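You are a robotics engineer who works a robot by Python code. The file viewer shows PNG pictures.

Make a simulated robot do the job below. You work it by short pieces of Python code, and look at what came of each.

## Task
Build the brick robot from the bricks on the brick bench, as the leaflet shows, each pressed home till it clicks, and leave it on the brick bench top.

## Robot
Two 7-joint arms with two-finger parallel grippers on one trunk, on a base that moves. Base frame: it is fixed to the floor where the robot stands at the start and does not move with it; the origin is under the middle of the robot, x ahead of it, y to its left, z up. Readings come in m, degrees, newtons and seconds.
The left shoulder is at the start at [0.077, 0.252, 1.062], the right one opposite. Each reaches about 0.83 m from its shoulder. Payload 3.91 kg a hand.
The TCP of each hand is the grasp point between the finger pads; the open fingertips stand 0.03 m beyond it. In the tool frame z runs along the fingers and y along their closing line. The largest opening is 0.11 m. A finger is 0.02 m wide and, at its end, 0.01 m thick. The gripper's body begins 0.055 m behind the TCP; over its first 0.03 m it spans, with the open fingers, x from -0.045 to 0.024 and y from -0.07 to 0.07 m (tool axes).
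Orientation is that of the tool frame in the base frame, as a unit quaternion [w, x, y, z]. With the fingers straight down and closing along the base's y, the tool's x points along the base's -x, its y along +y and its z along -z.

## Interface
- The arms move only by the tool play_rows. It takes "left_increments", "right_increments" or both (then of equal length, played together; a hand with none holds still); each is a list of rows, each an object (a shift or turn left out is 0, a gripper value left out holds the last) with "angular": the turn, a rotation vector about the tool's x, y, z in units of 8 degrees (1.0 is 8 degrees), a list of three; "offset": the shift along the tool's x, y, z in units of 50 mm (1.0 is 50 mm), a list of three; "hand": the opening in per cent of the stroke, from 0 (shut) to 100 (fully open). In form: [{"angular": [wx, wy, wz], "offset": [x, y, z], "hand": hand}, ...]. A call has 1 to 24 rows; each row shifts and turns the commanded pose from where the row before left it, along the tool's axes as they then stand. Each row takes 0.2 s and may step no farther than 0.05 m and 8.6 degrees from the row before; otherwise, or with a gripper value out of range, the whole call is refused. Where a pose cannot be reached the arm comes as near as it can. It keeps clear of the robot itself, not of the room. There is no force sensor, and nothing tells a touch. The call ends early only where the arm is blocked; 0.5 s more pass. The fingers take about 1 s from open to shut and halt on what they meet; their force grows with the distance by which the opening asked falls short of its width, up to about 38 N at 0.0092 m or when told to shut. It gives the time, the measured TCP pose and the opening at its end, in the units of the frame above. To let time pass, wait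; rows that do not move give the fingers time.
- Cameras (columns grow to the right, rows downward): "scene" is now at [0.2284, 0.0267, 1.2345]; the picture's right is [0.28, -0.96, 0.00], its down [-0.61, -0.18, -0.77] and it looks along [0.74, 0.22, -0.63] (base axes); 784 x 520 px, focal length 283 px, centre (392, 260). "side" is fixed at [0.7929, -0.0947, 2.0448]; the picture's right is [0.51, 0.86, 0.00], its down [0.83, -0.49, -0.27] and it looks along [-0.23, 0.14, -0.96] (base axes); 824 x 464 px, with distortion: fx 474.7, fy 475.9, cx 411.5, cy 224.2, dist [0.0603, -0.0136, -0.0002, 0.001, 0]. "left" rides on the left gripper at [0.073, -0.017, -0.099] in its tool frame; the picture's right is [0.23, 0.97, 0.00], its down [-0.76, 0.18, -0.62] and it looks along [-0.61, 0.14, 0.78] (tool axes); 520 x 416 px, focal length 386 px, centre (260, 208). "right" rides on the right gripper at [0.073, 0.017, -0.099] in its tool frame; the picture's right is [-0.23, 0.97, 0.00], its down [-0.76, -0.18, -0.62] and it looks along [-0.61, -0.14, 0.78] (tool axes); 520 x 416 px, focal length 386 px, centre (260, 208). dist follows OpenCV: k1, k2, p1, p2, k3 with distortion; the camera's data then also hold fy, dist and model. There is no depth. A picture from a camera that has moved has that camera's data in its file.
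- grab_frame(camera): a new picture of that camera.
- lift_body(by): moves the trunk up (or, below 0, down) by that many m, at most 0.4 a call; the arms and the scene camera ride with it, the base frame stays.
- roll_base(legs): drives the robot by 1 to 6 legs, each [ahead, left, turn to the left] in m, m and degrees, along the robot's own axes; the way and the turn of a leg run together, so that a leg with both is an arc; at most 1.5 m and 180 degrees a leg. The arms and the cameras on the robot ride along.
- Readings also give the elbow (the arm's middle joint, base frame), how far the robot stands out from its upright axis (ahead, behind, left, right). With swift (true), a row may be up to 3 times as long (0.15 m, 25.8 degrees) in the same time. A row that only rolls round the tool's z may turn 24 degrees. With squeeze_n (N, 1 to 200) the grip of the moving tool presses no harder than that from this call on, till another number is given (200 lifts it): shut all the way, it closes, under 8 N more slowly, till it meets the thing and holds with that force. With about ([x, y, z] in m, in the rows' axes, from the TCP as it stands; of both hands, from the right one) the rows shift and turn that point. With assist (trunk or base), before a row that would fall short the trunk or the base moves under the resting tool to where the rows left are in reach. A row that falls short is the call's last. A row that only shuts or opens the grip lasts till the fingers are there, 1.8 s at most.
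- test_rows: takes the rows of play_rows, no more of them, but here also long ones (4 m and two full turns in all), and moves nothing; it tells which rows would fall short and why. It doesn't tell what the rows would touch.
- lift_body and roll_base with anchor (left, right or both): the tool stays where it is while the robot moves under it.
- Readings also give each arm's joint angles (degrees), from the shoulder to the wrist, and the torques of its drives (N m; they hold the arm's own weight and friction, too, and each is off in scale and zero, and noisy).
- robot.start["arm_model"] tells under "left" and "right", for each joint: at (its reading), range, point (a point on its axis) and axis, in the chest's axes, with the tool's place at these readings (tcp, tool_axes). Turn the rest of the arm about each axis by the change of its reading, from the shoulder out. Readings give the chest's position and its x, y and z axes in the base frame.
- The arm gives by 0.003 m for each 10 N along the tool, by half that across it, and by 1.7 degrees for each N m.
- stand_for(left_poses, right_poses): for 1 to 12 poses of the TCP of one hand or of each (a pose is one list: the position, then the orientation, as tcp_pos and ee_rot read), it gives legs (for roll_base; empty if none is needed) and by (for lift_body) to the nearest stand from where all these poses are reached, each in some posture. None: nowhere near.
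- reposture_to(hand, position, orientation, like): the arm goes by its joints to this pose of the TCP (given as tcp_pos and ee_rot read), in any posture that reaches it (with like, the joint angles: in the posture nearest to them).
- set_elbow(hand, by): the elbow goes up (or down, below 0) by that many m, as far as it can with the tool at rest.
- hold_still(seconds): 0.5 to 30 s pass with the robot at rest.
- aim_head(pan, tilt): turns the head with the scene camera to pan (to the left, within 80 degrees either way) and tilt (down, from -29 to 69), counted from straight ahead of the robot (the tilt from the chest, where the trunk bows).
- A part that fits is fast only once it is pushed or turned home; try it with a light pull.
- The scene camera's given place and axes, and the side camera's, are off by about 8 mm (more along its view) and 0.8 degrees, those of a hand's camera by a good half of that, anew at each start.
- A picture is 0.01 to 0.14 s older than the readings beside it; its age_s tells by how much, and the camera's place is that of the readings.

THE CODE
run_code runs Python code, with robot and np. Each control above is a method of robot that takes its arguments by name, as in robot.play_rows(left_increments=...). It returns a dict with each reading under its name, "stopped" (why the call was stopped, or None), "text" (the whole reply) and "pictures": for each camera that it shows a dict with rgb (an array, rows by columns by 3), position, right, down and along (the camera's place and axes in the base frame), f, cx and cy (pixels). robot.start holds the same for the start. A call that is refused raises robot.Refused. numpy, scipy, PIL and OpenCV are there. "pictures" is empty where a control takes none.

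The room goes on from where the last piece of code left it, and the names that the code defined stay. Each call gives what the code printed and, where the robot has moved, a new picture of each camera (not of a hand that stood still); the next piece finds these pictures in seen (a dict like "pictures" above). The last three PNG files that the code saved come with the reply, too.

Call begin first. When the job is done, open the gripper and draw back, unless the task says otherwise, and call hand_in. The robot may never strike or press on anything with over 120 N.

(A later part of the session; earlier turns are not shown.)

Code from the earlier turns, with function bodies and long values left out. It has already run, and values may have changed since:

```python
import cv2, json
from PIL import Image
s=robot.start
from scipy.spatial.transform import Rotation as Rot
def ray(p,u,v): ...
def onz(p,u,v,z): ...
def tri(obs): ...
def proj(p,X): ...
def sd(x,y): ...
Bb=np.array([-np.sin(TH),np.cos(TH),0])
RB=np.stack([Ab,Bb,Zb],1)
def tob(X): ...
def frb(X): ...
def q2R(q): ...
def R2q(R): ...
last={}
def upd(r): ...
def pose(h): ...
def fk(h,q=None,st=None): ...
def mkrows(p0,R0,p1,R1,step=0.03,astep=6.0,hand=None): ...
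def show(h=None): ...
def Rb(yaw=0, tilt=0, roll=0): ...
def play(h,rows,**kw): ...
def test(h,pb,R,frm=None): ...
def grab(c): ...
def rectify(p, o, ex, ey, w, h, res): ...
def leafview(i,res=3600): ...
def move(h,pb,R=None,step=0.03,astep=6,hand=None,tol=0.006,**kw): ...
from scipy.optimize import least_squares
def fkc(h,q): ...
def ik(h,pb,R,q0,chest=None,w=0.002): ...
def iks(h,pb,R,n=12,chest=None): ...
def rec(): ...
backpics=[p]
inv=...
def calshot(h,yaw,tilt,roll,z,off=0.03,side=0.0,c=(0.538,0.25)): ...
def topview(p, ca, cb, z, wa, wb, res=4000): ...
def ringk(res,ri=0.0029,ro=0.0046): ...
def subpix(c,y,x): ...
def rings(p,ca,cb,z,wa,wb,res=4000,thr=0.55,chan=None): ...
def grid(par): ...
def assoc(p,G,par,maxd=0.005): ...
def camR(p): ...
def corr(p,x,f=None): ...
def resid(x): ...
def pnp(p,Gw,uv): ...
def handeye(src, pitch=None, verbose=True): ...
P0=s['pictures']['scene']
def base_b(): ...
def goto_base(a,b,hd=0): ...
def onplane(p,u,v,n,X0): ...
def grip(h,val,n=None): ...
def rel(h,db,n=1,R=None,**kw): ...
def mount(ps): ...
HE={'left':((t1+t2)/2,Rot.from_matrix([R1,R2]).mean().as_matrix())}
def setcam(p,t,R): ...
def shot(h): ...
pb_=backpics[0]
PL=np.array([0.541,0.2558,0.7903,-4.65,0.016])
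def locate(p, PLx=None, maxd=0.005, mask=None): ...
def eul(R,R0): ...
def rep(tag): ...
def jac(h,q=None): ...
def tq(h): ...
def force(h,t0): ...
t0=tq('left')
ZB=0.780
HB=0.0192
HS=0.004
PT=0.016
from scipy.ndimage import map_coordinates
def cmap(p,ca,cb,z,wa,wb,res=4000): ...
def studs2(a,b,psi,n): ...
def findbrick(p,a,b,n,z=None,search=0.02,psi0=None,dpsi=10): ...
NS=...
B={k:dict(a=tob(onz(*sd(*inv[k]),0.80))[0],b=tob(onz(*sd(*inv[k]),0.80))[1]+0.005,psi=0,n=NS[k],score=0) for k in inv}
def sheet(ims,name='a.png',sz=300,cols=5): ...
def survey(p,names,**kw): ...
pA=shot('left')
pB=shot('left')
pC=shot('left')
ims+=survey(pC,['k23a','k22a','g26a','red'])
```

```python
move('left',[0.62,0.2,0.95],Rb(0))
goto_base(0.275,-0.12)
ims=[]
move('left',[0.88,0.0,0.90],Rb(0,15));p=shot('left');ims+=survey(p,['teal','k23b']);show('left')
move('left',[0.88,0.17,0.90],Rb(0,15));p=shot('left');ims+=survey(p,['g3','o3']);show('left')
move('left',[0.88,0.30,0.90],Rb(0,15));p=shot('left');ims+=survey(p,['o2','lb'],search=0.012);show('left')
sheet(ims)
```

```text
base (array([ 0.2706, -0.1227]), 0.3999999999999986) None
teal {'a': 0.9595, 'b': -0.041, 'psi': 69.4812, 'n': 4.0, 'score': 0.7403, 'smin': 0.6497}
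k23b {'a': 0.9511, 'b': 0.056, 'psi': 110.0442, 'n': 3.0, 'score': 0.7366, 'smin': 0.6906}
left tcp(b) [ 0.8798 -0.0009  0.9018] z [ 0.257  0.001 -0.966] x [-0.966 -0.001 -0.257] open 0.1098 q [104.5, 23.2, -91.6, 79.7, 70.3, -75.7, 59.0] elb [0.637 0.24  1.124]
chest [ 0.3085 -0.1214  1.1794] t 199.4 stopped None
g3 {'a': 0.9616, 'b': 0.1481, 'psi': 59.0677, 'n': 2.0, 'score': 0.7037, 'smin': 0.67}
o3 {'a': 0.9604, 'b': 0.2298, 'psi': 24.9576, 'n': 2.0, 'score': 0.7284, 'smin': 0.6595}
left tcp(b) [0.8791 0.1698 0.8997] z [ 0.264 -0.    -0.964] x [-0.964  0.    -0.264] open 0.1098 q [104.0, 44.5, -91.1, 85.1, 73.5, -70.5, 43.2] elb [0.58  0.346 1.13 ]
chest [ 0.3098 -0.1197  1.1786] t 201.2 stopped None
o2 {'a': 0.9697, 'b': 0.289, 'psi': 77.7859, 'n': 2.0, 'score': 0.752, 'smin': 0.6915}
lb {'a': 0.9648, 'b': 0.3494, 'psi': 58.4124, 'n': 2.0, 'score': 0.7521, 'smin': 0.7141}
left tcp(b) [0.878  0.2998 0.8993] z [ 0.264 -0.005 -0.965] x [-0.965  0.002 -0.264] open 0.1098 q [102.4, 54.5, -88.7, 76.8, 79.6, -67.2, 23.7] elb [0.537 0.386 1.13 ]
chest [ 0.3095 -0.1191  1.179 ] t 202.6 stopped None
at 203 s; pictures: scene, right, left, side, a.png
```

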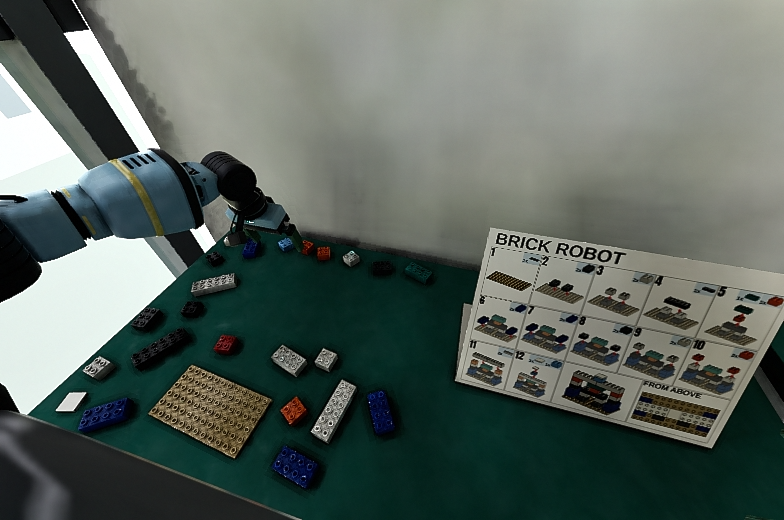

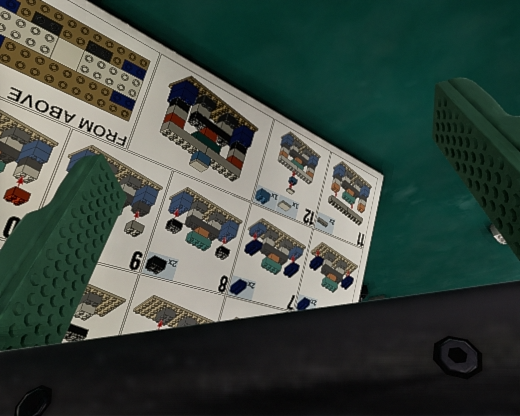

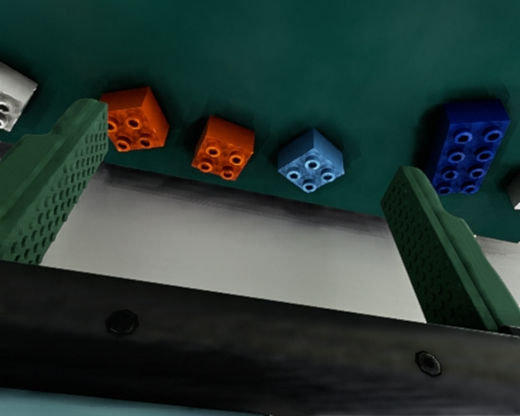

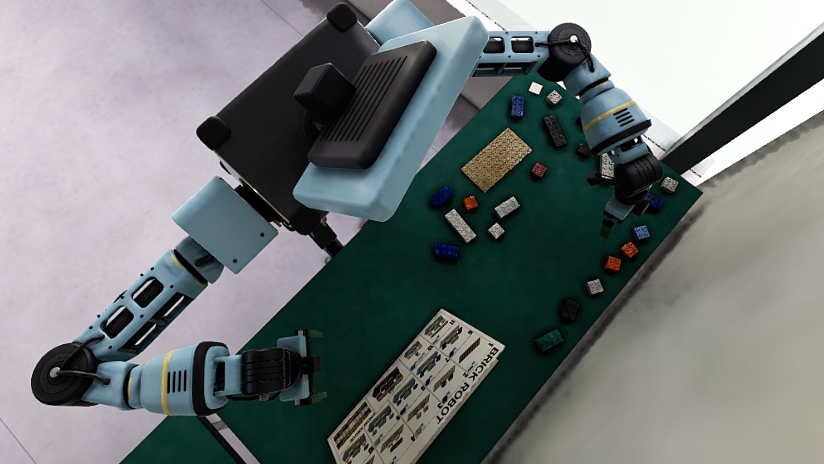

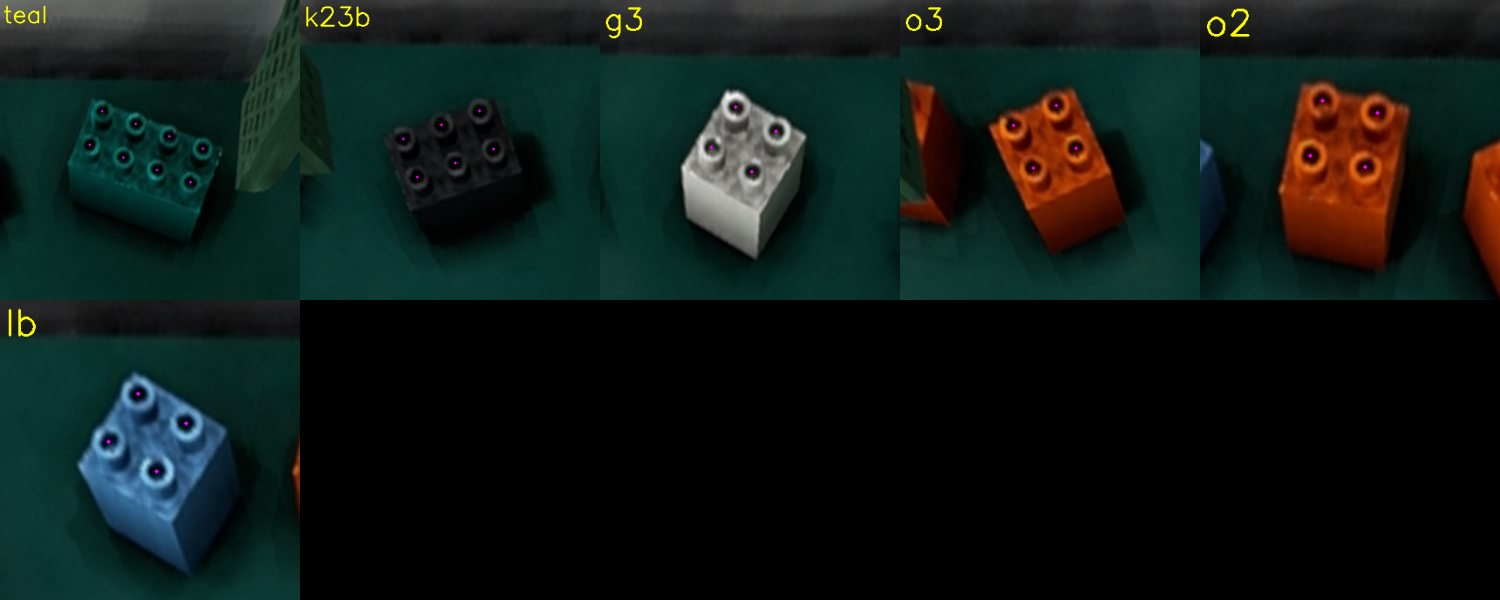

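```python
H='left'
def wrap(x,m): return (x+m/2)%m-m/2
def tipto(tipb,R): return np.array(tipb)-0.03*tob(R[:,2])
def relto(p,pb,R,step=0.02,**kw):
    t,R0=p['tool'];return play(p['h'],mkrows(t,R0,frb(pb),R,step,6,kw.pop('hand',None)),**kw)
def pct(w): return float(np.clip(w/0.11*100,0,100))
def approach(k,along,yaw_pref,tilt=0,margin=0.014,hz=0.87,search=0.008):
    b=B[k];m=90 if b['n']==2 else 180
    yaw=yaw_pref+wrap((b['psi']-90 if along=='long' else b['psi'])-yaw_pref,m)
    w=(b['n'] if along=='long' else 2)*PT
    R=Rb(yaw,tilt);fw=np.array([np.cos(np.radians(yaw)),np.sin(np.radians(yaw)),0])
    z=tob(pose(H)[0])[2]
    hov=tipto([b['a'],b['b'],ZB+0.06],R)-fw*0.05*np.tan(np.radians(tilt))*0.7
    if z>hov[2]+0.01: move(H,[hov[0],hov[1],max(z-0.02,hov[2])],R,hand=pct(w+margin+0.02))
    move(H,hov,R,hand=pct(w+margin))
    p=shot(H);f=findbrick(p,b['a'],b['b'],b['n'],search=search,psi0=b['psi'],dpsi=6);im=f.pop('im')
    print(k,'seen d(mm)',round((f['a']-b['a'])*1000,1),round((f['b']-b['b'])*1000,1),'dpsi',round(f['psi']-b['psi'],1),'score',round(f['score'],2),round(f['smin'],2))
    yaw+=f['psi']-b['psi'];b.update(f)
    return p,yaw,w,im
def fetch(k,along,yaw_pref,tilt,dest,dyaw=0,margin=0.014):
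    p,yaw,w,im=approach(k,along,yaw_pref,tilt,margin);b=B[k]
    assert b['score']>0.45
    R=Rb(yaw,tilt);fw=np.array([np.cos(np.radians(yaw)),np.sin(np.radians(yaw)),0])
    off=fw*0.006*np.tan(np.radians(tilt));zt=ZB+0.004+0.01*np.sin(np.radians(tilt))
    g=tipto(np.array([b['a'],b['b'],zt])+off,R)
    relto(p,g,R,step=0.012);pg=shot(H)
    print(' at grasp err',((tob(pg['tool'][0])-g)*1000).round(1))
    grip(H,0,25);print(' opening',last[H+'_opening'],'width',w)
    assert abs(last[H+'_opening']-w)<0.005
    zg=tob(shot(H)['tool'][0])[2]
    rel(H,[-0.01,0,0.05],n=3);pl=shot(H)
    R2=Rb(dyaw,tilt);fw=np.array([np.cos(np.radians(dyaw)),np.sin(np.radians(dyaw)),0])
    g2=tipto(np.array([dest[0],dest[1],zt])+fw*0.006*np.tan(np.radians(tilt)),R2);g2[2]=zg
    move(H,g2+[0,0,0.055],R2);move(H,g2+[0,0,0.008],R2,step=0.015)
    relto(shot(H),g2,R2,step=0.003)
    grip(H,pct(w+margin),200);rel(H,[0,0,0.05],n=3)
    b.update(a=dest[0],b=dest[1],psi=b['psi']+dyaw-yaw)
    p=shot(H);im2=survey(p,[k],search=0.008,psi0=b['psi'],dpsi=6)[0]
    return [im,pg['rgb'][::-1,::-1],pl['rgb'][::-1,::-1],im2]
move('left',[0.88,0.1,0.89],Rb(0,15))
ims=fetch('k23b','long',0,18,(0.76,0.03))
sheet(ims,sz=400,cols=4);show('left')
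```

```text
k23b seen d(mm) -0.1 0.6 dpsi 0.1 score 0.75 0.72
 at grasp err [-0.9  0.7  0.3]
 opening 0.0468 width 0.048
k23b {'a': 0.7584, 'b': 0.0309, 'psi': 90.0024, 'n': 3.0, 'score': 0.7647, 'smin': 0.7417}
left tcp(b) [0.7517 0.0296 0.8666] z [ 0.308  0.002 -0.951] x [-0.951 -0.002 -0.308] open 0.0618 q [100.7, 38.3, -97.6, 113.7, 56.8, -76.6, 80.6] elb [0.595 0.317 1.112]
chest [ 0.3076 -0.1201  1.1794] t 215.6 stopped None
at 216 s; pictures: scene, left, side, a.png
```

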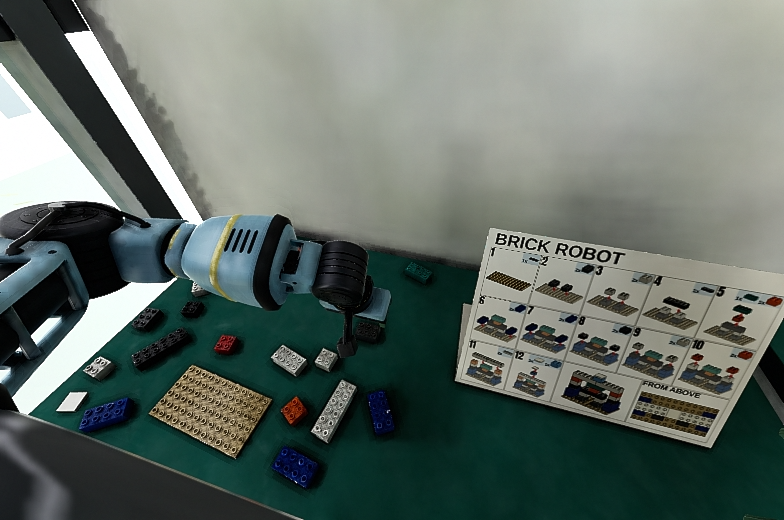

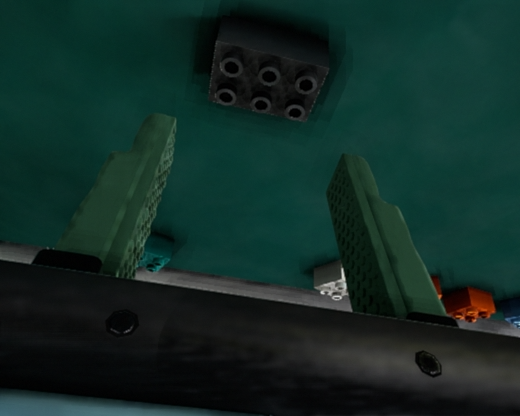

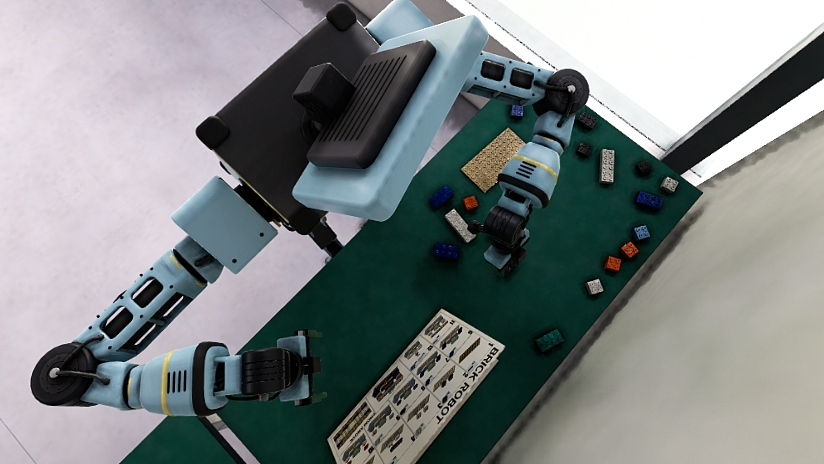

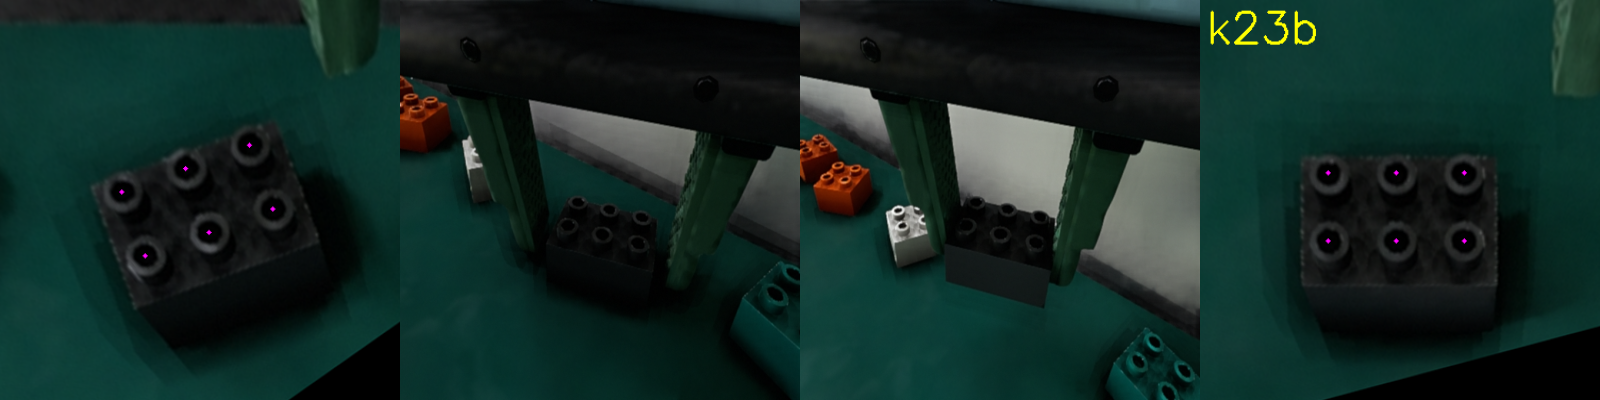

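```python
ims=fetch('teal','long',0,18,(0.76,-0.06))
ims+=fetch('g3','long',0,18,(0.76,0.115))
ims+=fetch('o3','long',0,18,(0.76,0.19),margin=0.012)
sheet(ims,sz=350,cols=4);show('left')
```

```text
teal seen d(mm) -0.3 0.8 dpsi 0.1 score 0.75 0.72
 at grasp err [-0.4 -1.2  2. ]
 opening 0.0626 width 0.064
teal {'a': 0.761, 'b': -0.0586, 'psi': 90.2956, 'n': 4.0, 'score': 0.7875, 'smin': 0.7351}
g3 seen d(mm) -0.6 0.6 dpsi -0.1 score 0.69 0.62
 at grasp err [ 1.9 -0.6 -0.1]
 opening 0.0309 width 0.032
g3 {'a': 0.7591, 'b': 0.1151, 'psi': 90.0022, 'n': 2.0, 'score': 0.7247, 'smin': 0.6784}
o3 seen d(mm) -0.7 0.5 dpsi 0.0 score 0.77 0.76
 at grasp err [ 0.4 -0.1  0.5]
 opening 0.0309 width 0.032
o3 {'a': 0.761, 'b': 0.1895, 'psi': 0.8827, 'n': 2.0, 'score': 0.7675, 'smin': 0.7396}
left tcp(b) [0.7517 0.1891 0.8651] z [ 0.312  0.008 -0.95 ] x [-0.95  -0.005 -0.312] open 0.044 q [101.1, 62.3, -98.5, 115.3, 60.0, -65.6, 60.6] elb [0.501 0.415 1.132]
chest [ 0.3085 -0.1206  1.1803] t 249.8 stopped None
at 250 s; pictures: scene, left, side, a.png
```

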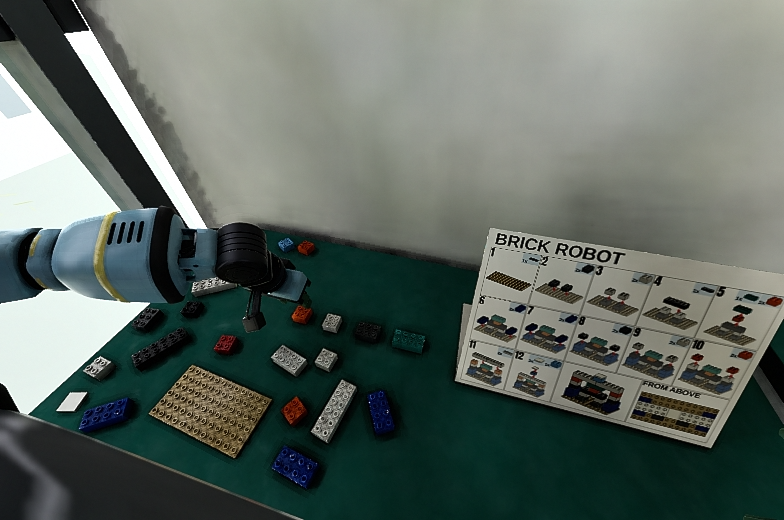

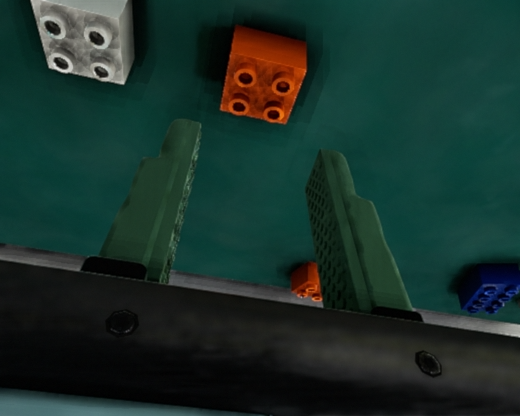

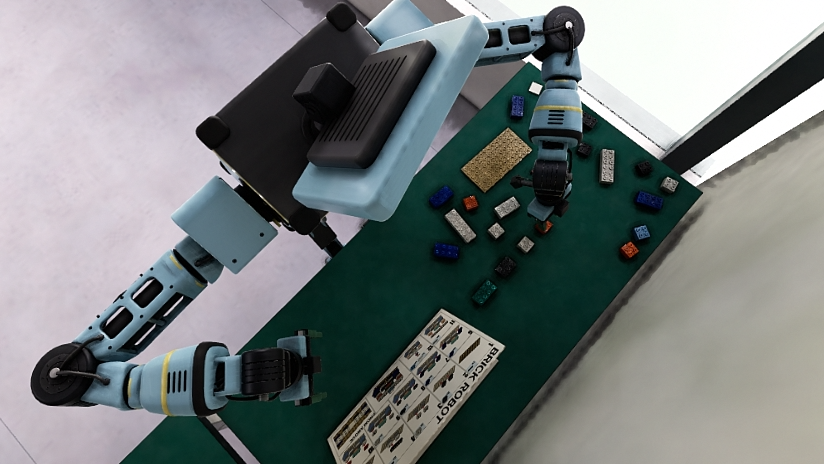

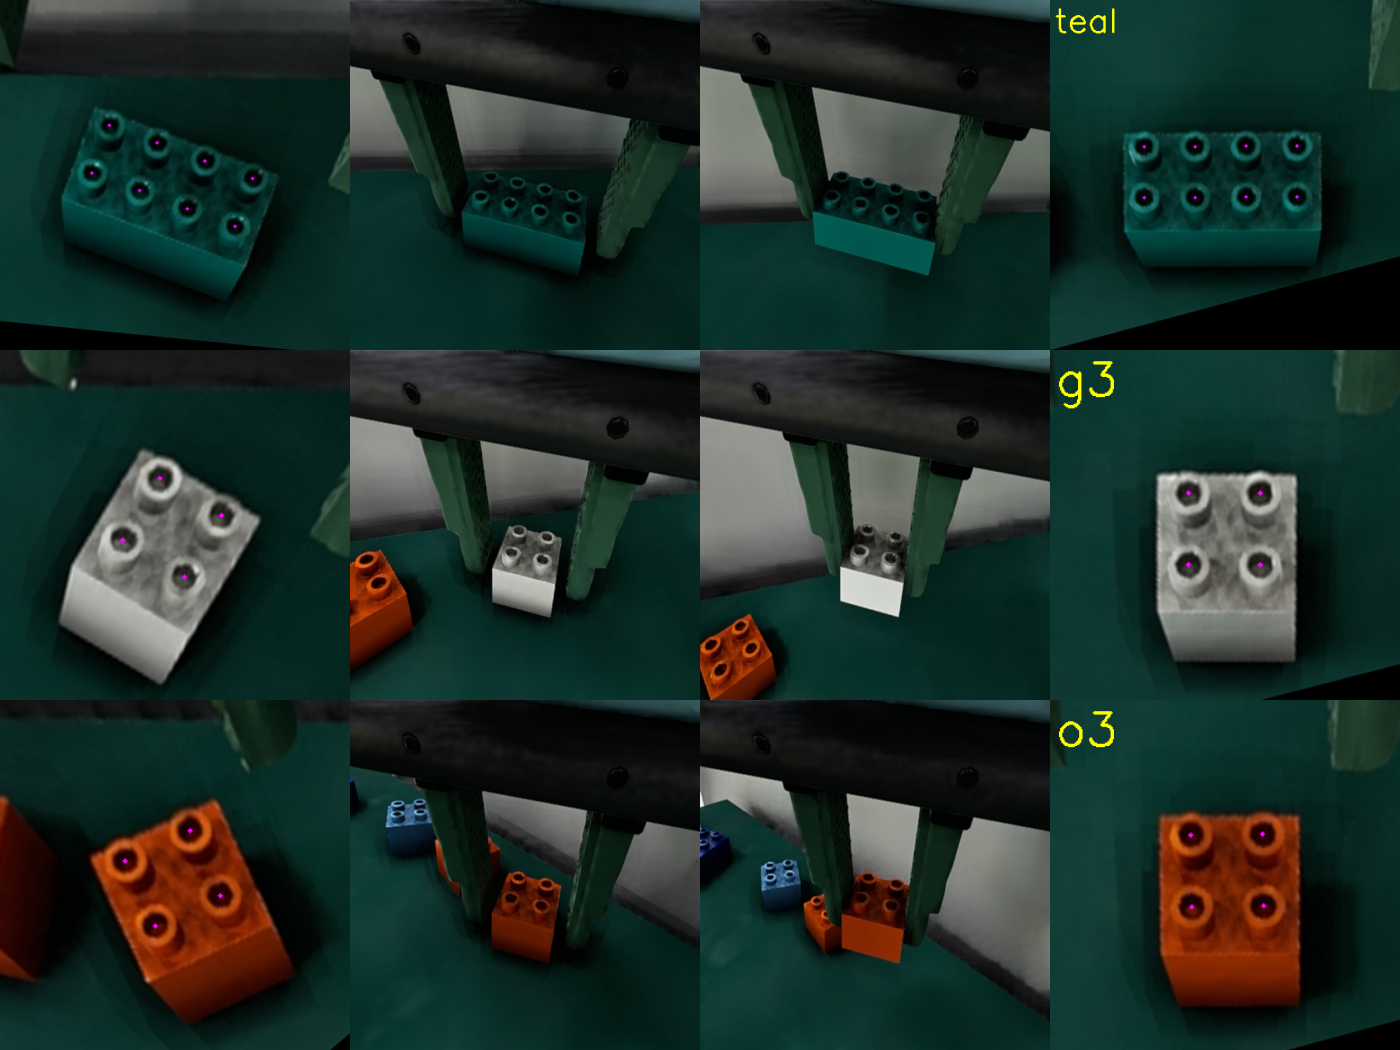

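```python
rel(H,[0.04,0,0.02],n=2)
goto_base(0.275,0.01);show('left')
move('left',[0.85,0.46,0.90],Rb(0,15),hand=100);p=shot('left');ims=survey(p,['bl2','g2','k22b']);show('left')
ims.append(p['rgb'][::-1,::-1])
ims+=fetch('lb','long',0,18,(0.76,0.34),margin=0.012)
ims+=fetch('o2','long',0,18,(0.76,0.265))
sheet(ims,sz=350,cols=4);show('left')
```

```text
base (array([0.2747, 0.0112]), 0.6999999999999993) None
left tcp(b) [0.7947 0.3245 0.8841] z [ 0.312  0.008 -0.95 ] x [-0.95  -0.005 -0.312] open 0.044 q [104.1, 58.1, -97.8, 107.9, 65.2, -66.2, 56.0] elb [0.524 0.535 1.137]
chest [0.3115 0.0147 1.183 ] t 252.9 stopped None
bl2 {'a': 0.9278, 'b': 0.4383, 'psi': 21.5051, 'n': 4.0, 'score': 0.7465, 'smin': 0.6742}
g2 {'a': 0.9417, 'b': 0.5134, 'psi': 10.9616, 'n': 2.0, 'score': 0.7256, 'smin': 0.7074}
k22b {'a': 0.8622, 'b': 0.5092, 'psi': 64.9799, 'n': 2.0, 'score': 0.5998, 'smin': 0.5218}
left tcp(b) [0.8514 0.4572 0.9006] z [ 0.256 -0.002 -0.967] x [-0.967  0.005 -0.256] open 0.1098 q [104.9, 60.6, -94.4, 82.8, 81.5, -64.6, 23.9] elb [0.513 0.543 1.148]
chest [0.3122 0.0156 1.1824] t 254.3 stopped None
lb seen d(mm) -0.1 -0.3 dpsi 0.1 score 0.72 0.69
 at grasp err [-0.  -0.7 -1.5]
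 opening 0.0308 width 0.032
lb {'a': 0.7609, 'b': 0.3409, 'psi': 90.0028, 'n': 2.0, 'score': 0.7594, 'smin': 0.7161}
o2 seen d(mm) -0.1 0.6 dpsi 0.5 score 0.74 0.69
 at grasp err [ 0.2 -1.5 -2. ]
 opening 0.0309 width 0.032
o2 {'a': 0.7604, 'b': 0.2649, 'psi': 89.9934, 'n': 2.0, 'score': 0.7726, 'smin': 0.7252}
left tcp(b) [0.7518 0.2651 0.862 ] z [ 0.303 -0.002 -0.953] x [-0.953 -0.003 -0.303] open 0.0457 q [101.6, 54.0, -99.9, 116.6, 58.0, -69.2, 69.9] elb [0.539 0.521 1.124]
chest [0.3114 0.0151 1.1803] t 277.1 stopped None
at 277 s; pictures: scene, right, left, side, a.png
```

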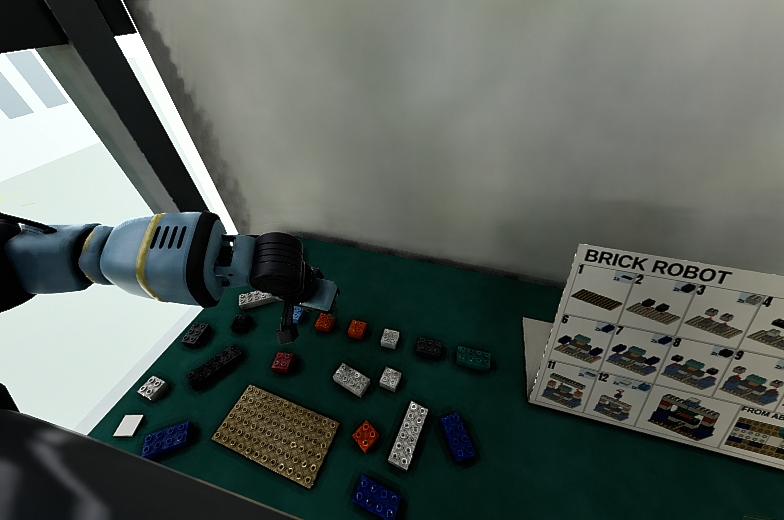

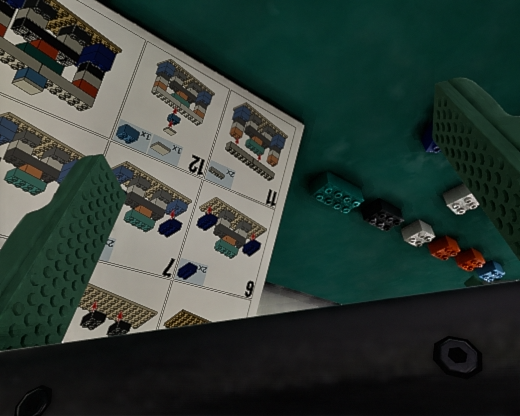

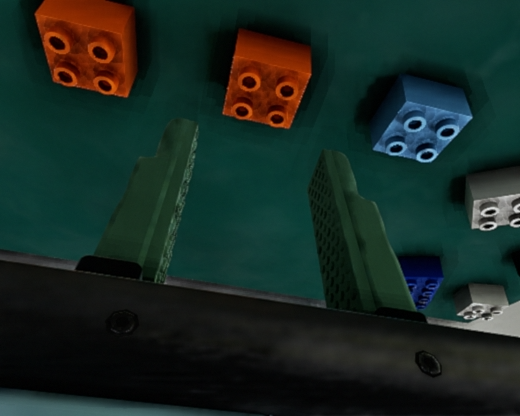

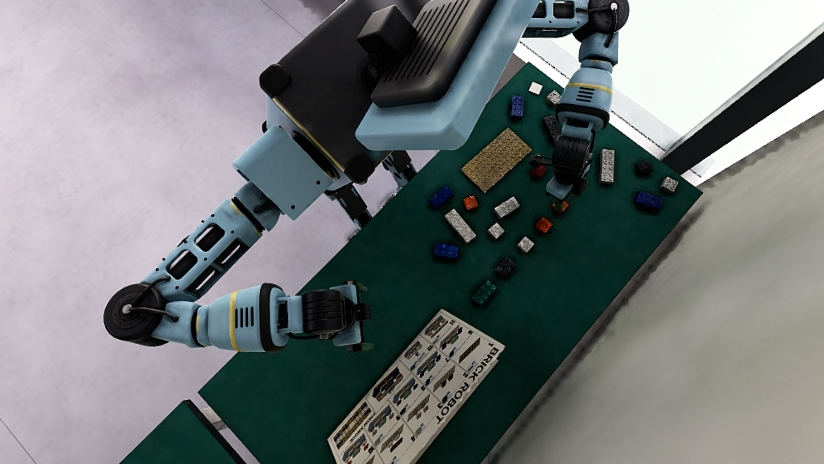

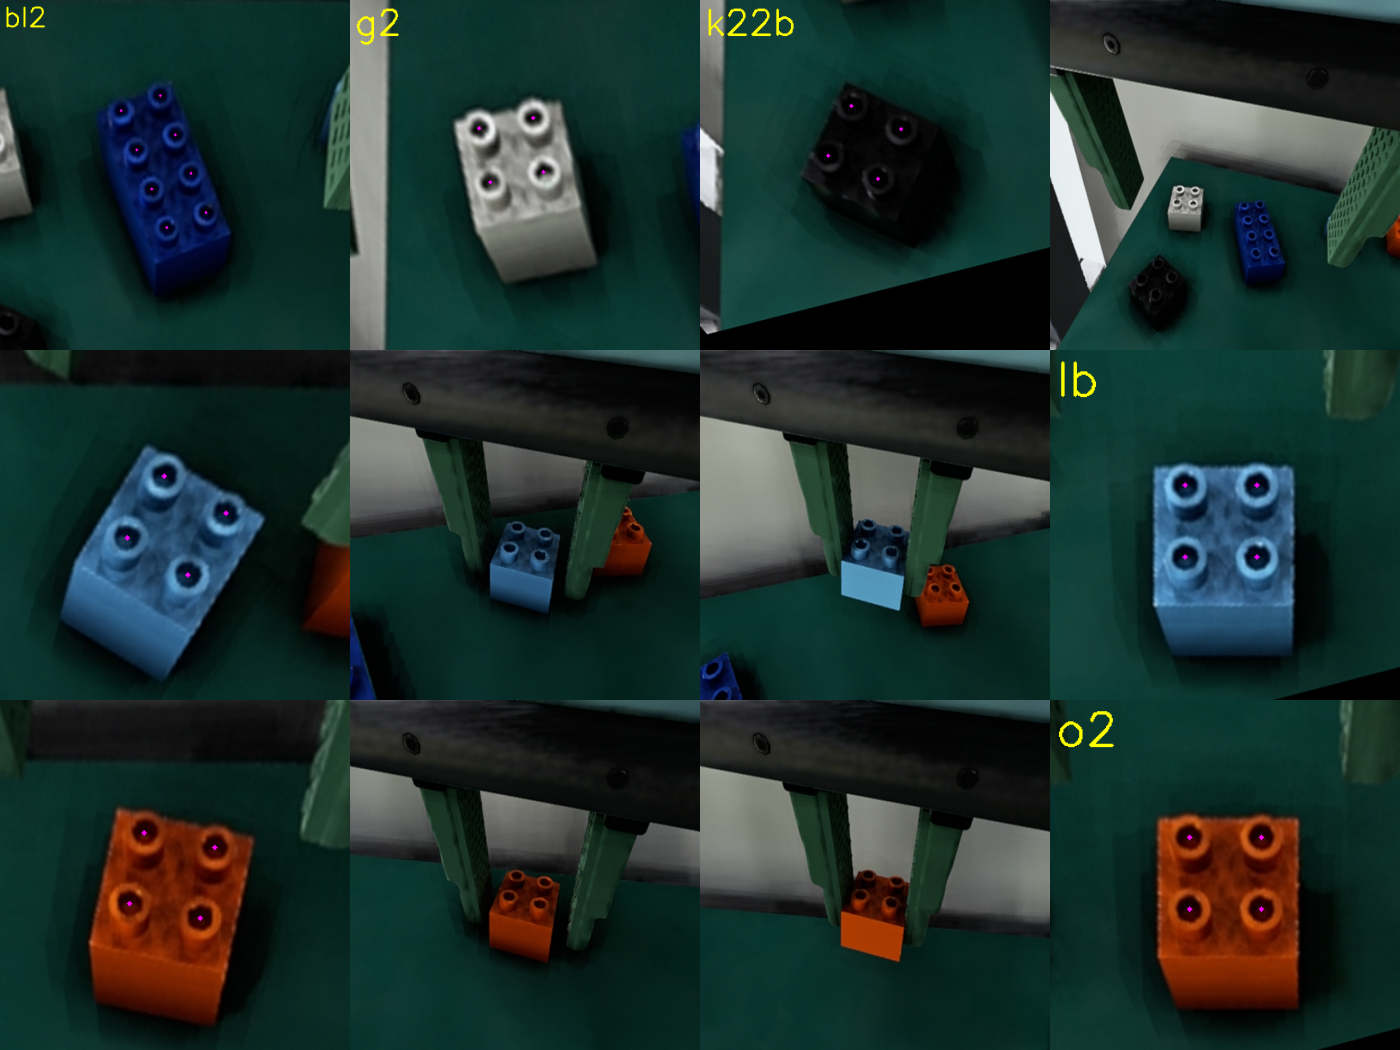

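```python
for k,yw in (('k22b',-25),('bl2',21.5),('g2',11)):
    R=Rb(yw,20);g=tipto([B[k]['a'],B[k]['b'],0.787],R);q,e,m,pts=ik('left',g,R,np.array(last['left_joint angles']));print(k,q.round(),round(e,4),pts[3],pts[5])
ims=fetch('k22b','long',0,20,(0.665,0.243));show('left')
ims+=fetch('bl2','short',0,20,(0.693,-0.02),dyaw=-90);show('left')
move('left',[0.80,0.3,0.89],Rb(0,20))
ims+=fetch('g2','long',0,22,(0.705,0.372))
sheet(ims,sz=350,cols=4);show('left')
```

```text
k22b [ 78.  58. -65.  66.  84. -59. -23.] 0.0001 [0.4944 0.5375 1.0679] [0.794  0.541  0.9937]
bl2 [ 84.  43. -69.  63.  58. -65.  43.] 0.0 [0.5618 0.4743 1.0535] [0.8578 0.4107 0.9937]
g2 [ 85.  42. -65.  45.  67. -60.  13.] 0.0 [0.5674 0.4707 1.0587] [0.8678 0.499  0.9937]
k22b seen d(mm) -0.0 -0.8 dpsi 0.1 score 0.6 0.51
 at grasp err [ 0.  -0.2 -1.2]
 opening 0.0307 width 0.032
k22b {'a': 0.6643, 'b': 0.2435, 'psi': 90.8839, 'n': 2.0, 'score': 0.6039, 'smin': 0.5075}
left tcp(b) [0.6574 0.2438 0.8652] z [ 0.347  0.006 -0.938] x [-0.938 -0.004 -0.347] open 0.0458 q [96.2, 57.9, -101.0, 135.9, 44.9, -77.2, 85.3] elb [0.515 0.534 1.111]
chest [0.3116 0.0148 1.1825] t 289.7 stopped None
bl2 seen d(mm) -0.7 -0.2 dpsi -0.1 score 0.76 0.71
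 at grasp err [-2.3 -1.7  0.7]
 opening 0.0307 width 0.032
bl2 {'a': 0.6945, 'b': -0.0218, 'psi': -90.8849, 'n': 4.0, 'score': 0.7668, 'smin': 0.7411}
left tcp(b) [ 0.6919 -0.0123  0.868 ] z [ 0.    -0.347 -0.938] x [ 0.007  0.938 -0.347] open 0.0457 q [102.7, 19.2, -100.6, 104.1, 78.3, -58.7, -4.2] elb [0.643 0.351 1.11 ]
chest [0.3113 0.0157 1.1815] t 304.1 stopped None
g2 seen d(mm) 0.4 -0.4 dpsi 0.5 score 0.74 0.72
 at grasp err [-1.   1.  -0.8]
 opening 0.0309 width 0.032
g2 {'a': 0.7034, 'b': 0.3729, 'psi': 0.0016, 'n': 2.0, 'score': 0.7254, 'smin': 0.7055}
left tcp(b) [0.6964 0.3729 0.8646] z [ 0.379 -0.001 -0.926] x [-0.926 -0.003 -0.379] open 0.046 q [95.8, 77.0, -97.8, 126.5, 51.9, -60.4, 60.1] elb [0.423 0.587 1.139]
chest [0.3111 0.0142 1.182 ] t 320.2 stopped None
at 320 s; pictures: scene, left, side, a.png
```

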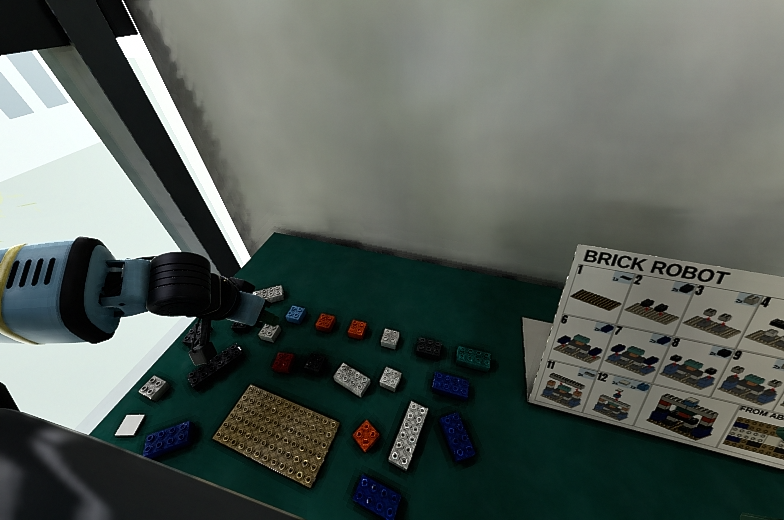

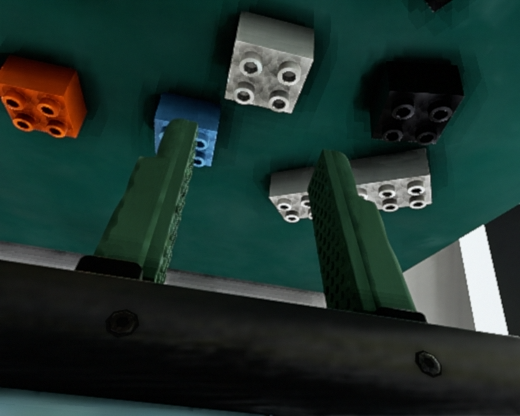

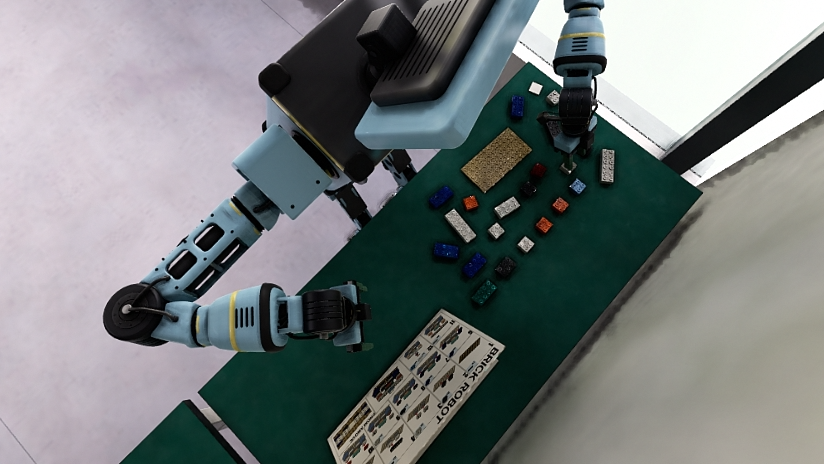

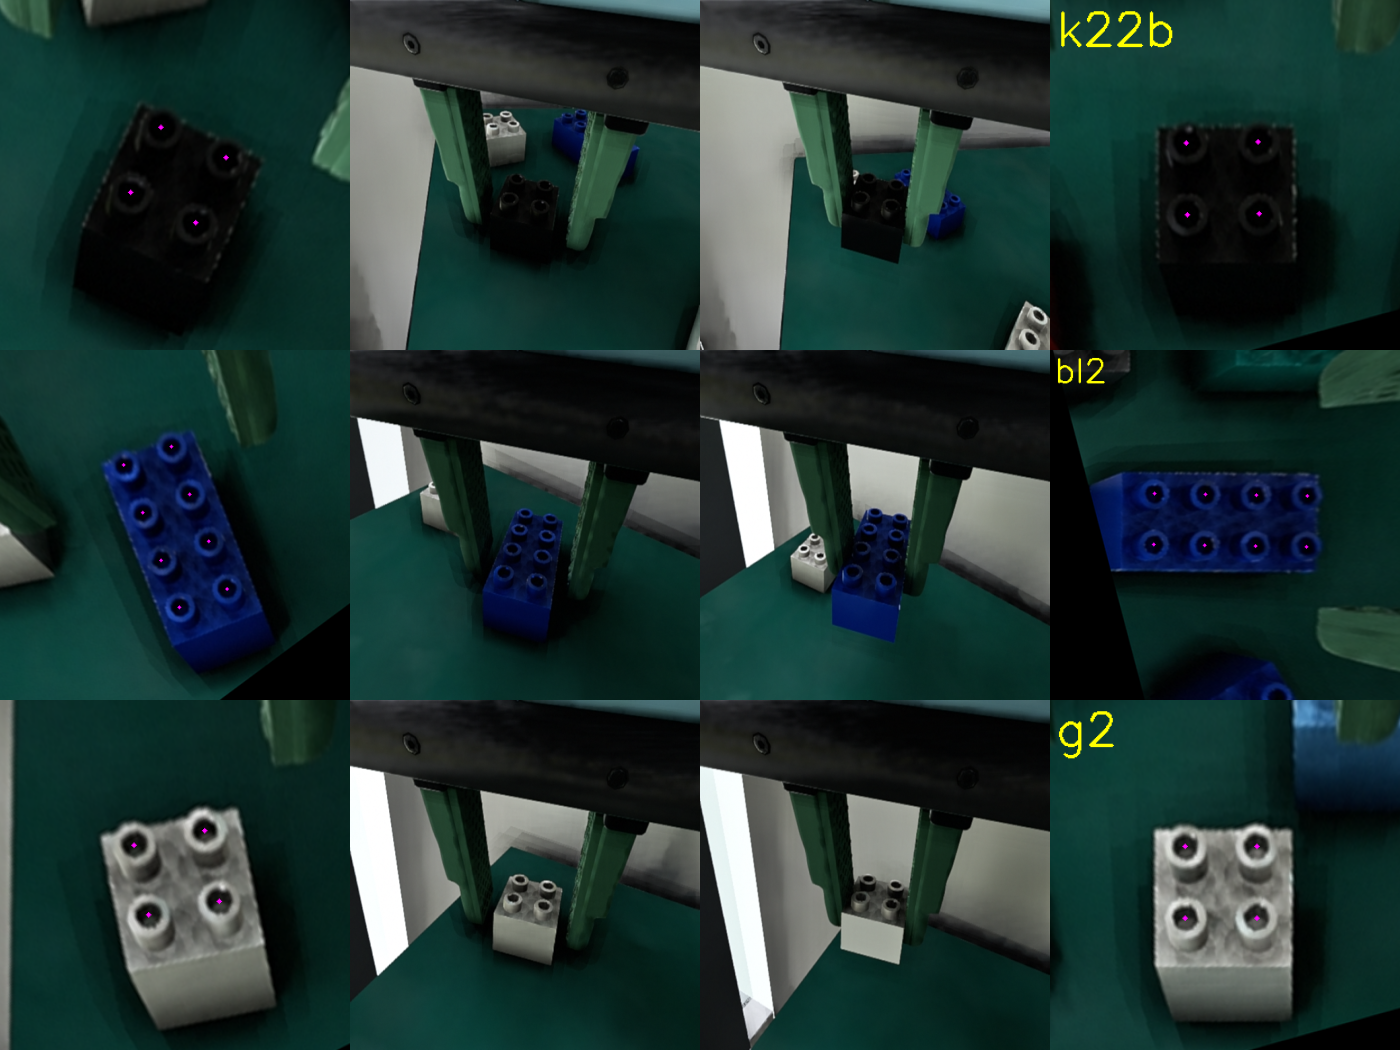

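```python
move('left',[0.72,0.25,0.90],Rb(0,10))
goto_base(0.16,-0.04)
K_,M_=ringk(4000)
def detect(p,X,ex,ey,search=0.002,thr=0.5):
    res=4000;n=K_.shape[0]//2+int(search*res);g=np.sqrt(p['rgb'].astype(np.float32).mean(2)+2)
    yy,xx=np.mgrid[-n:n+1,-n:n+1]/res;off=xx.reshape(-1,1)*ex+yy.reshape(-1,1)*ey;m=int(search*res)
    idx=[];uv=[];sc=[]
    for i,x in enumerate(X):
        c0=proj(p,x)[0]
        if (x-p['position'])@p['along']<0.03 or not(14<c0[0]<506 and 14<c0[1]<255+c0[0]*0.145-8): continue
        U=proj(p,x+off).astype(np.float32).reshape(2*n+1,2*n+1,2)
        pa=cv2.remap(g,U[...,0],U[...,1],cv2.INTER_CUBIC,borderMode=cv2.BORDER_REPLICATE)
        c=cv2.matchTemplate(pa,K_,cv2.TM_CCOEFF_NORMED,mask=M_);c[~np.isfinite(c)]=0
        y,x_=np.unravel_index(c.argmax(),c.shape)
        if c[y,x_]<thr or y in(0,c.shape[0]-1) or x_ in(0,c.shape[1]-1): continue
        xs,ys=subpix(c,y,x_);idx.append(i);sc.append(c[y,x_]);uv.append(proj(p,x+(xs-m)/res*ex+(ys-m)/res*ey)[0])
    return np.array(idx,int),np.array(uv).reshape(-1,2),np.array(sc)
ZS=0.7903   # plate stud tops
PLn=np.array([0.541,0.2558,-4.65])
RP=RB@Rot.from_euler('z',PLn[2],degrees=True).as_matrix();OP=frb([PLn[0],PLn[1],0])
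def frp(X): return np.asarray(X)@RP.T+OP
def top_(X): return (np.asarray(X)-OP)@RP
placed=[]  # (r0,r1,c0,c1,level,studs?)
def cell(r,c): return np.array([(r-2.5)*PT,-(c-5.5)*PT])
def model():
    hmap=np.zeros((6,12),int);cov={}
    S={(r,c,0) for r in range(6) for c in range(12)}
    for r0,r1,c0,c1,l,st in placed:
        for r in range(r0,r1+1):
            for c in range(c0,c1+1):
                S.discard((r,c,l-1))
                if st:S.add((r,c,l))
    S=sorted(S);X=np.array([[*cell(r,c),ZS+l*HB] for r,c,l in S])
    bx=[(np.r_[cell(r0,c1)-.008,ZS-HS+(l-1)*HB],np.r_[cell(r1,c0)+.008,ZS-HS+l*HB]) for r0,r1,c0,c1,l,st in placed]
    return S,X,bx
def hit(o,X,lo,hi):
    d=X-o;d=np.where(abs(d)<1e-9,1e-9,d);t0=(lo-o)/d;t1=(hi-o)/d
    tn=np.minimum(t0,t1).max(1);tf=np.maximum(t0,t1).min(1)
    return (tn<tf)&(tn<0.999)&(tf>0)
held=None
def visible(c,Xp,bx):
    t,R=c['tool'];ok=np.ones(len(Xp),bool);w=last[H+'_opening']/2
    tb=[(np.array([-.011,w,-.06]),np.array([.011,w+.016,.03])),(np.array([-.011,-w-.016,-.06]),np.array([.011,-w,.03]))]
    if held: tb.append((held['t']+[-held['nx']*.008,-held['ny']*.008,0],held['t']+[held['nx']*.008,held['ny']*.008,HS+HB]))
    for d in [(.0048,0,0),(-.0048,0,0),(0,.0048,0),(0,-.0048,0)]:
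        Y=Xp+d
        for lo,hi in bx: ok&=~hit(top_(c['position']),Y,lo,hi)
        for lo,hi in tb: ok&=~hit(R.T@(c['position']-t),(frp(Y)-t)@R,lo,hi)
    return ok
VO=[np.eye(3),np.zeros(3)]   # real -> virtual (plate at nominal place)
def withtool(p,t,R):
    th,Rh=HE[p['h']];q=setcam(p,t+R@th,R@Rh);q['tool']=(t,R);return q
def loc(p,search=0.004,update=True):
    t0,R0=p['tool'];t0v=VO[0]@t0+VO[1];R0v=VO[0]@R0
    S,Xp,bx=model();x=np.zeros(6)
    cam=lambda x:withtool(p,t0v+x[:3]/1000,Rot.from_rotvec(np.radians(x[3:])).as_matrix()@R0v)
    for sr in (search,0.001):
        c=cam(x);vis=np.where(visible(c,Xp,bx))[0];Xw=frp(Xp[vis])
        j,uv,sc=detect(c,Xw,RP[:,0],RP[:,1],sr,0.55)
        f=lambda x:np.r_[(proj(cam(x),Xw[j])-uv).ravel()/0.2,x[2]/0.6,x[3:5]/0.12,x[:2]/10,x[5]/3]
        o=least_squares(f,x,loss='soft_l1');x=o.x
    c=cam(x);c.update(n=len(j),nvis=len(vis),rms=float(np.sqrt(np.mean(o.fun[:-6]**2))*.2),uv=uv,dx=x,real=p['tool'],ids=[S[i] for i in vis[j]],res=o.fun[:-6].reshape(-1,2)*.2)
    if update:
        t,R=c['tool'];yaw=Rot.from_matrix(R@R0.T).as_rotvec()[2];Rz=Rot.from_rotvec([0,0,yaw]).as_matrix();d=t-Rz@t0;d[2]=0
        VO[0]=Rz;VO[1]=d
    return c
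def heldpts(hd):
    u,v=np.mgrid[0:hd['nx'],0:hd['ny']];return np.stack([(u.ravel()-(hd['nx']-1)/2)*PT,(v.ravel()-(hd['ny']-1)/2)*PT,0*u.ravel()],-1)
def fitheld(p,hd,sig=(3,1,.5,.3,.3,.5),search=0.003):
    # pose of the stud-top centre of the held brick in the tool frame
    th,Rh=HE[p['h']];c=setcam(p,th,Rh);Q=heldpts(hd);x=np.zeros(6)
    pts=lambda x:hd['t']+x[:3]/1000+Q@(Rot.from_rotvec(np.radians(x[3:])).as_matrix()@hd['R']).T
    for sr in (search,0.001):
        j,uv,sc=detect(c,pts(x),hd['R'][:,0],hd['R'][:,1],sr,0.42)
        if len(j)<2: return dict(hd,n=len(j),uv=uv,rms=9,dx=x)
        f=lambda x:np.r_[(proj(c,pts(x)[j])-uv).ravel()/0.3,x/np.array(sig)]
        o=least_squares(f,x,loss='soft_l1');x=o.x
    return dict(hd,t=hd['t']+x[:3]/1000,R=Rot.from_rotvec(np.radians(x[3:])).as_matrix()@hd['R'],n=len(j),uv=uv,rms=float(np.sqrt(np.mean(o.fun[:-6]**2))*.3),dx=x,sc=sc)
def mark(p,*uvs):
    im=cv2.resize(p['rgb'],None,fx=2,fy=2,interpolation=cv2.INTER_CUBIC)
    for uv,col in zip(uvs,[(255,0,255),(255,255,0),(0,255,255)]):
        for u,v in uv: cv2.circle(im,(int(u*2+1),int(v*2+1)),2,col,-1)
    return np.ascontiguousarray(im[::-1,::-1][230:])
def pick(k,along,yaw_pref,tip=0.007,dx=0.0,margin=0.014,safe=0.88):
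    global held
    held=None
    p,yaw,w,im=approach(k,along,yaw_pref,0,margin);b=B[k];assert b['score']>0.45
    R=Rb(yaw);g=np.array([b['a'],b['b'],ZB+tip+0.03])-dx*tob(R[:,0])
    relto(p,g+[0,0,0.002],R,step=0.012)
    for it in range(3):
        p=shot(H);f=findbrick(p,b['a'],b['b'],b['n'],search=0.004,psi0=b['psi'],dpsi=3)
        g=np.array([f['a'],f['b'],ZB+tip+0.03])-dx*tob(R[:,0]);e=(tob(p['tool'][0])-g)*1000
        if it and abs(e).max()<0.8 or it==2: break
        relto(p,g,R)
    grip(H,0,200);p=shot(H);t,R=p['tool'];print(' grasp err',e.round(1),'opening',last[H+'_opening'])
    assert abs(last[H+'_opening']-w)<0.005
    nx,ny=(2,b['n']) if along=='long' else (b['n'],2)
    zt=R.T@np.array([0,0,-1.]);Rh=Rot.from_rotvec(np.cross([0,0,1.],zt)*[0,1,0]).as_matrix()
    h0=dict(k=k,nx=nx,ny=ny,t=np.array([dx,0,t[2]-(ZB+HB+HS)]),R=Rh)
    h1=fitheld(p,h0);rel(H,[0,0,safe-t[2]],n=3);p=shot(H);held=fitheld(p,h1)
    for hh in(h0,h1,held): print(' held',(hh['t']*1000).round(2),np.degrees(Rot.from_matrix(hh['R']).as_rotvec()).round(2),hh.get('n'),hh.get('rms'))
    return mark(p,held['uv'])
im=pick('k23b','long',0)
Image.fromarray(im).save('a.png');show('left')
```

```text
base (array([ 0.1609, -0.0378]), 0.3000000000000007) None
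k23b seen d(mm) 0.4 0.4 dpsi -0.0 score 0.73 0.69
 grasp err [0.1 0.2 0.3] opening 0.0463
 held [ 0.    0.   14.05] [0.   0.27 0.  ] None None
 held [ 0.11  0.34 14.37] [ 0.03 -0.03  0.03] 6 0.2353962376888288
 held [-0.    0.34 14.56] [ 0.05 -0.27  0.09] 6 0.20636131327630922
left tcp(b) [0.7591 0.0314 0.8788] z [ 0.004 -0.001 -1.   ] x [-1.    -0.003 -0.004] open 0.0463 q [102.1, 9.4, -90.9, 59.0, 82.1, -82.3, 50.0] elb [0.541 0.244 1.112]
chest [ 0.1959 -0.0356  1.1843] t 330.7 stopped None
at 331 s; pictures: scene, right, left, side, a.png
```

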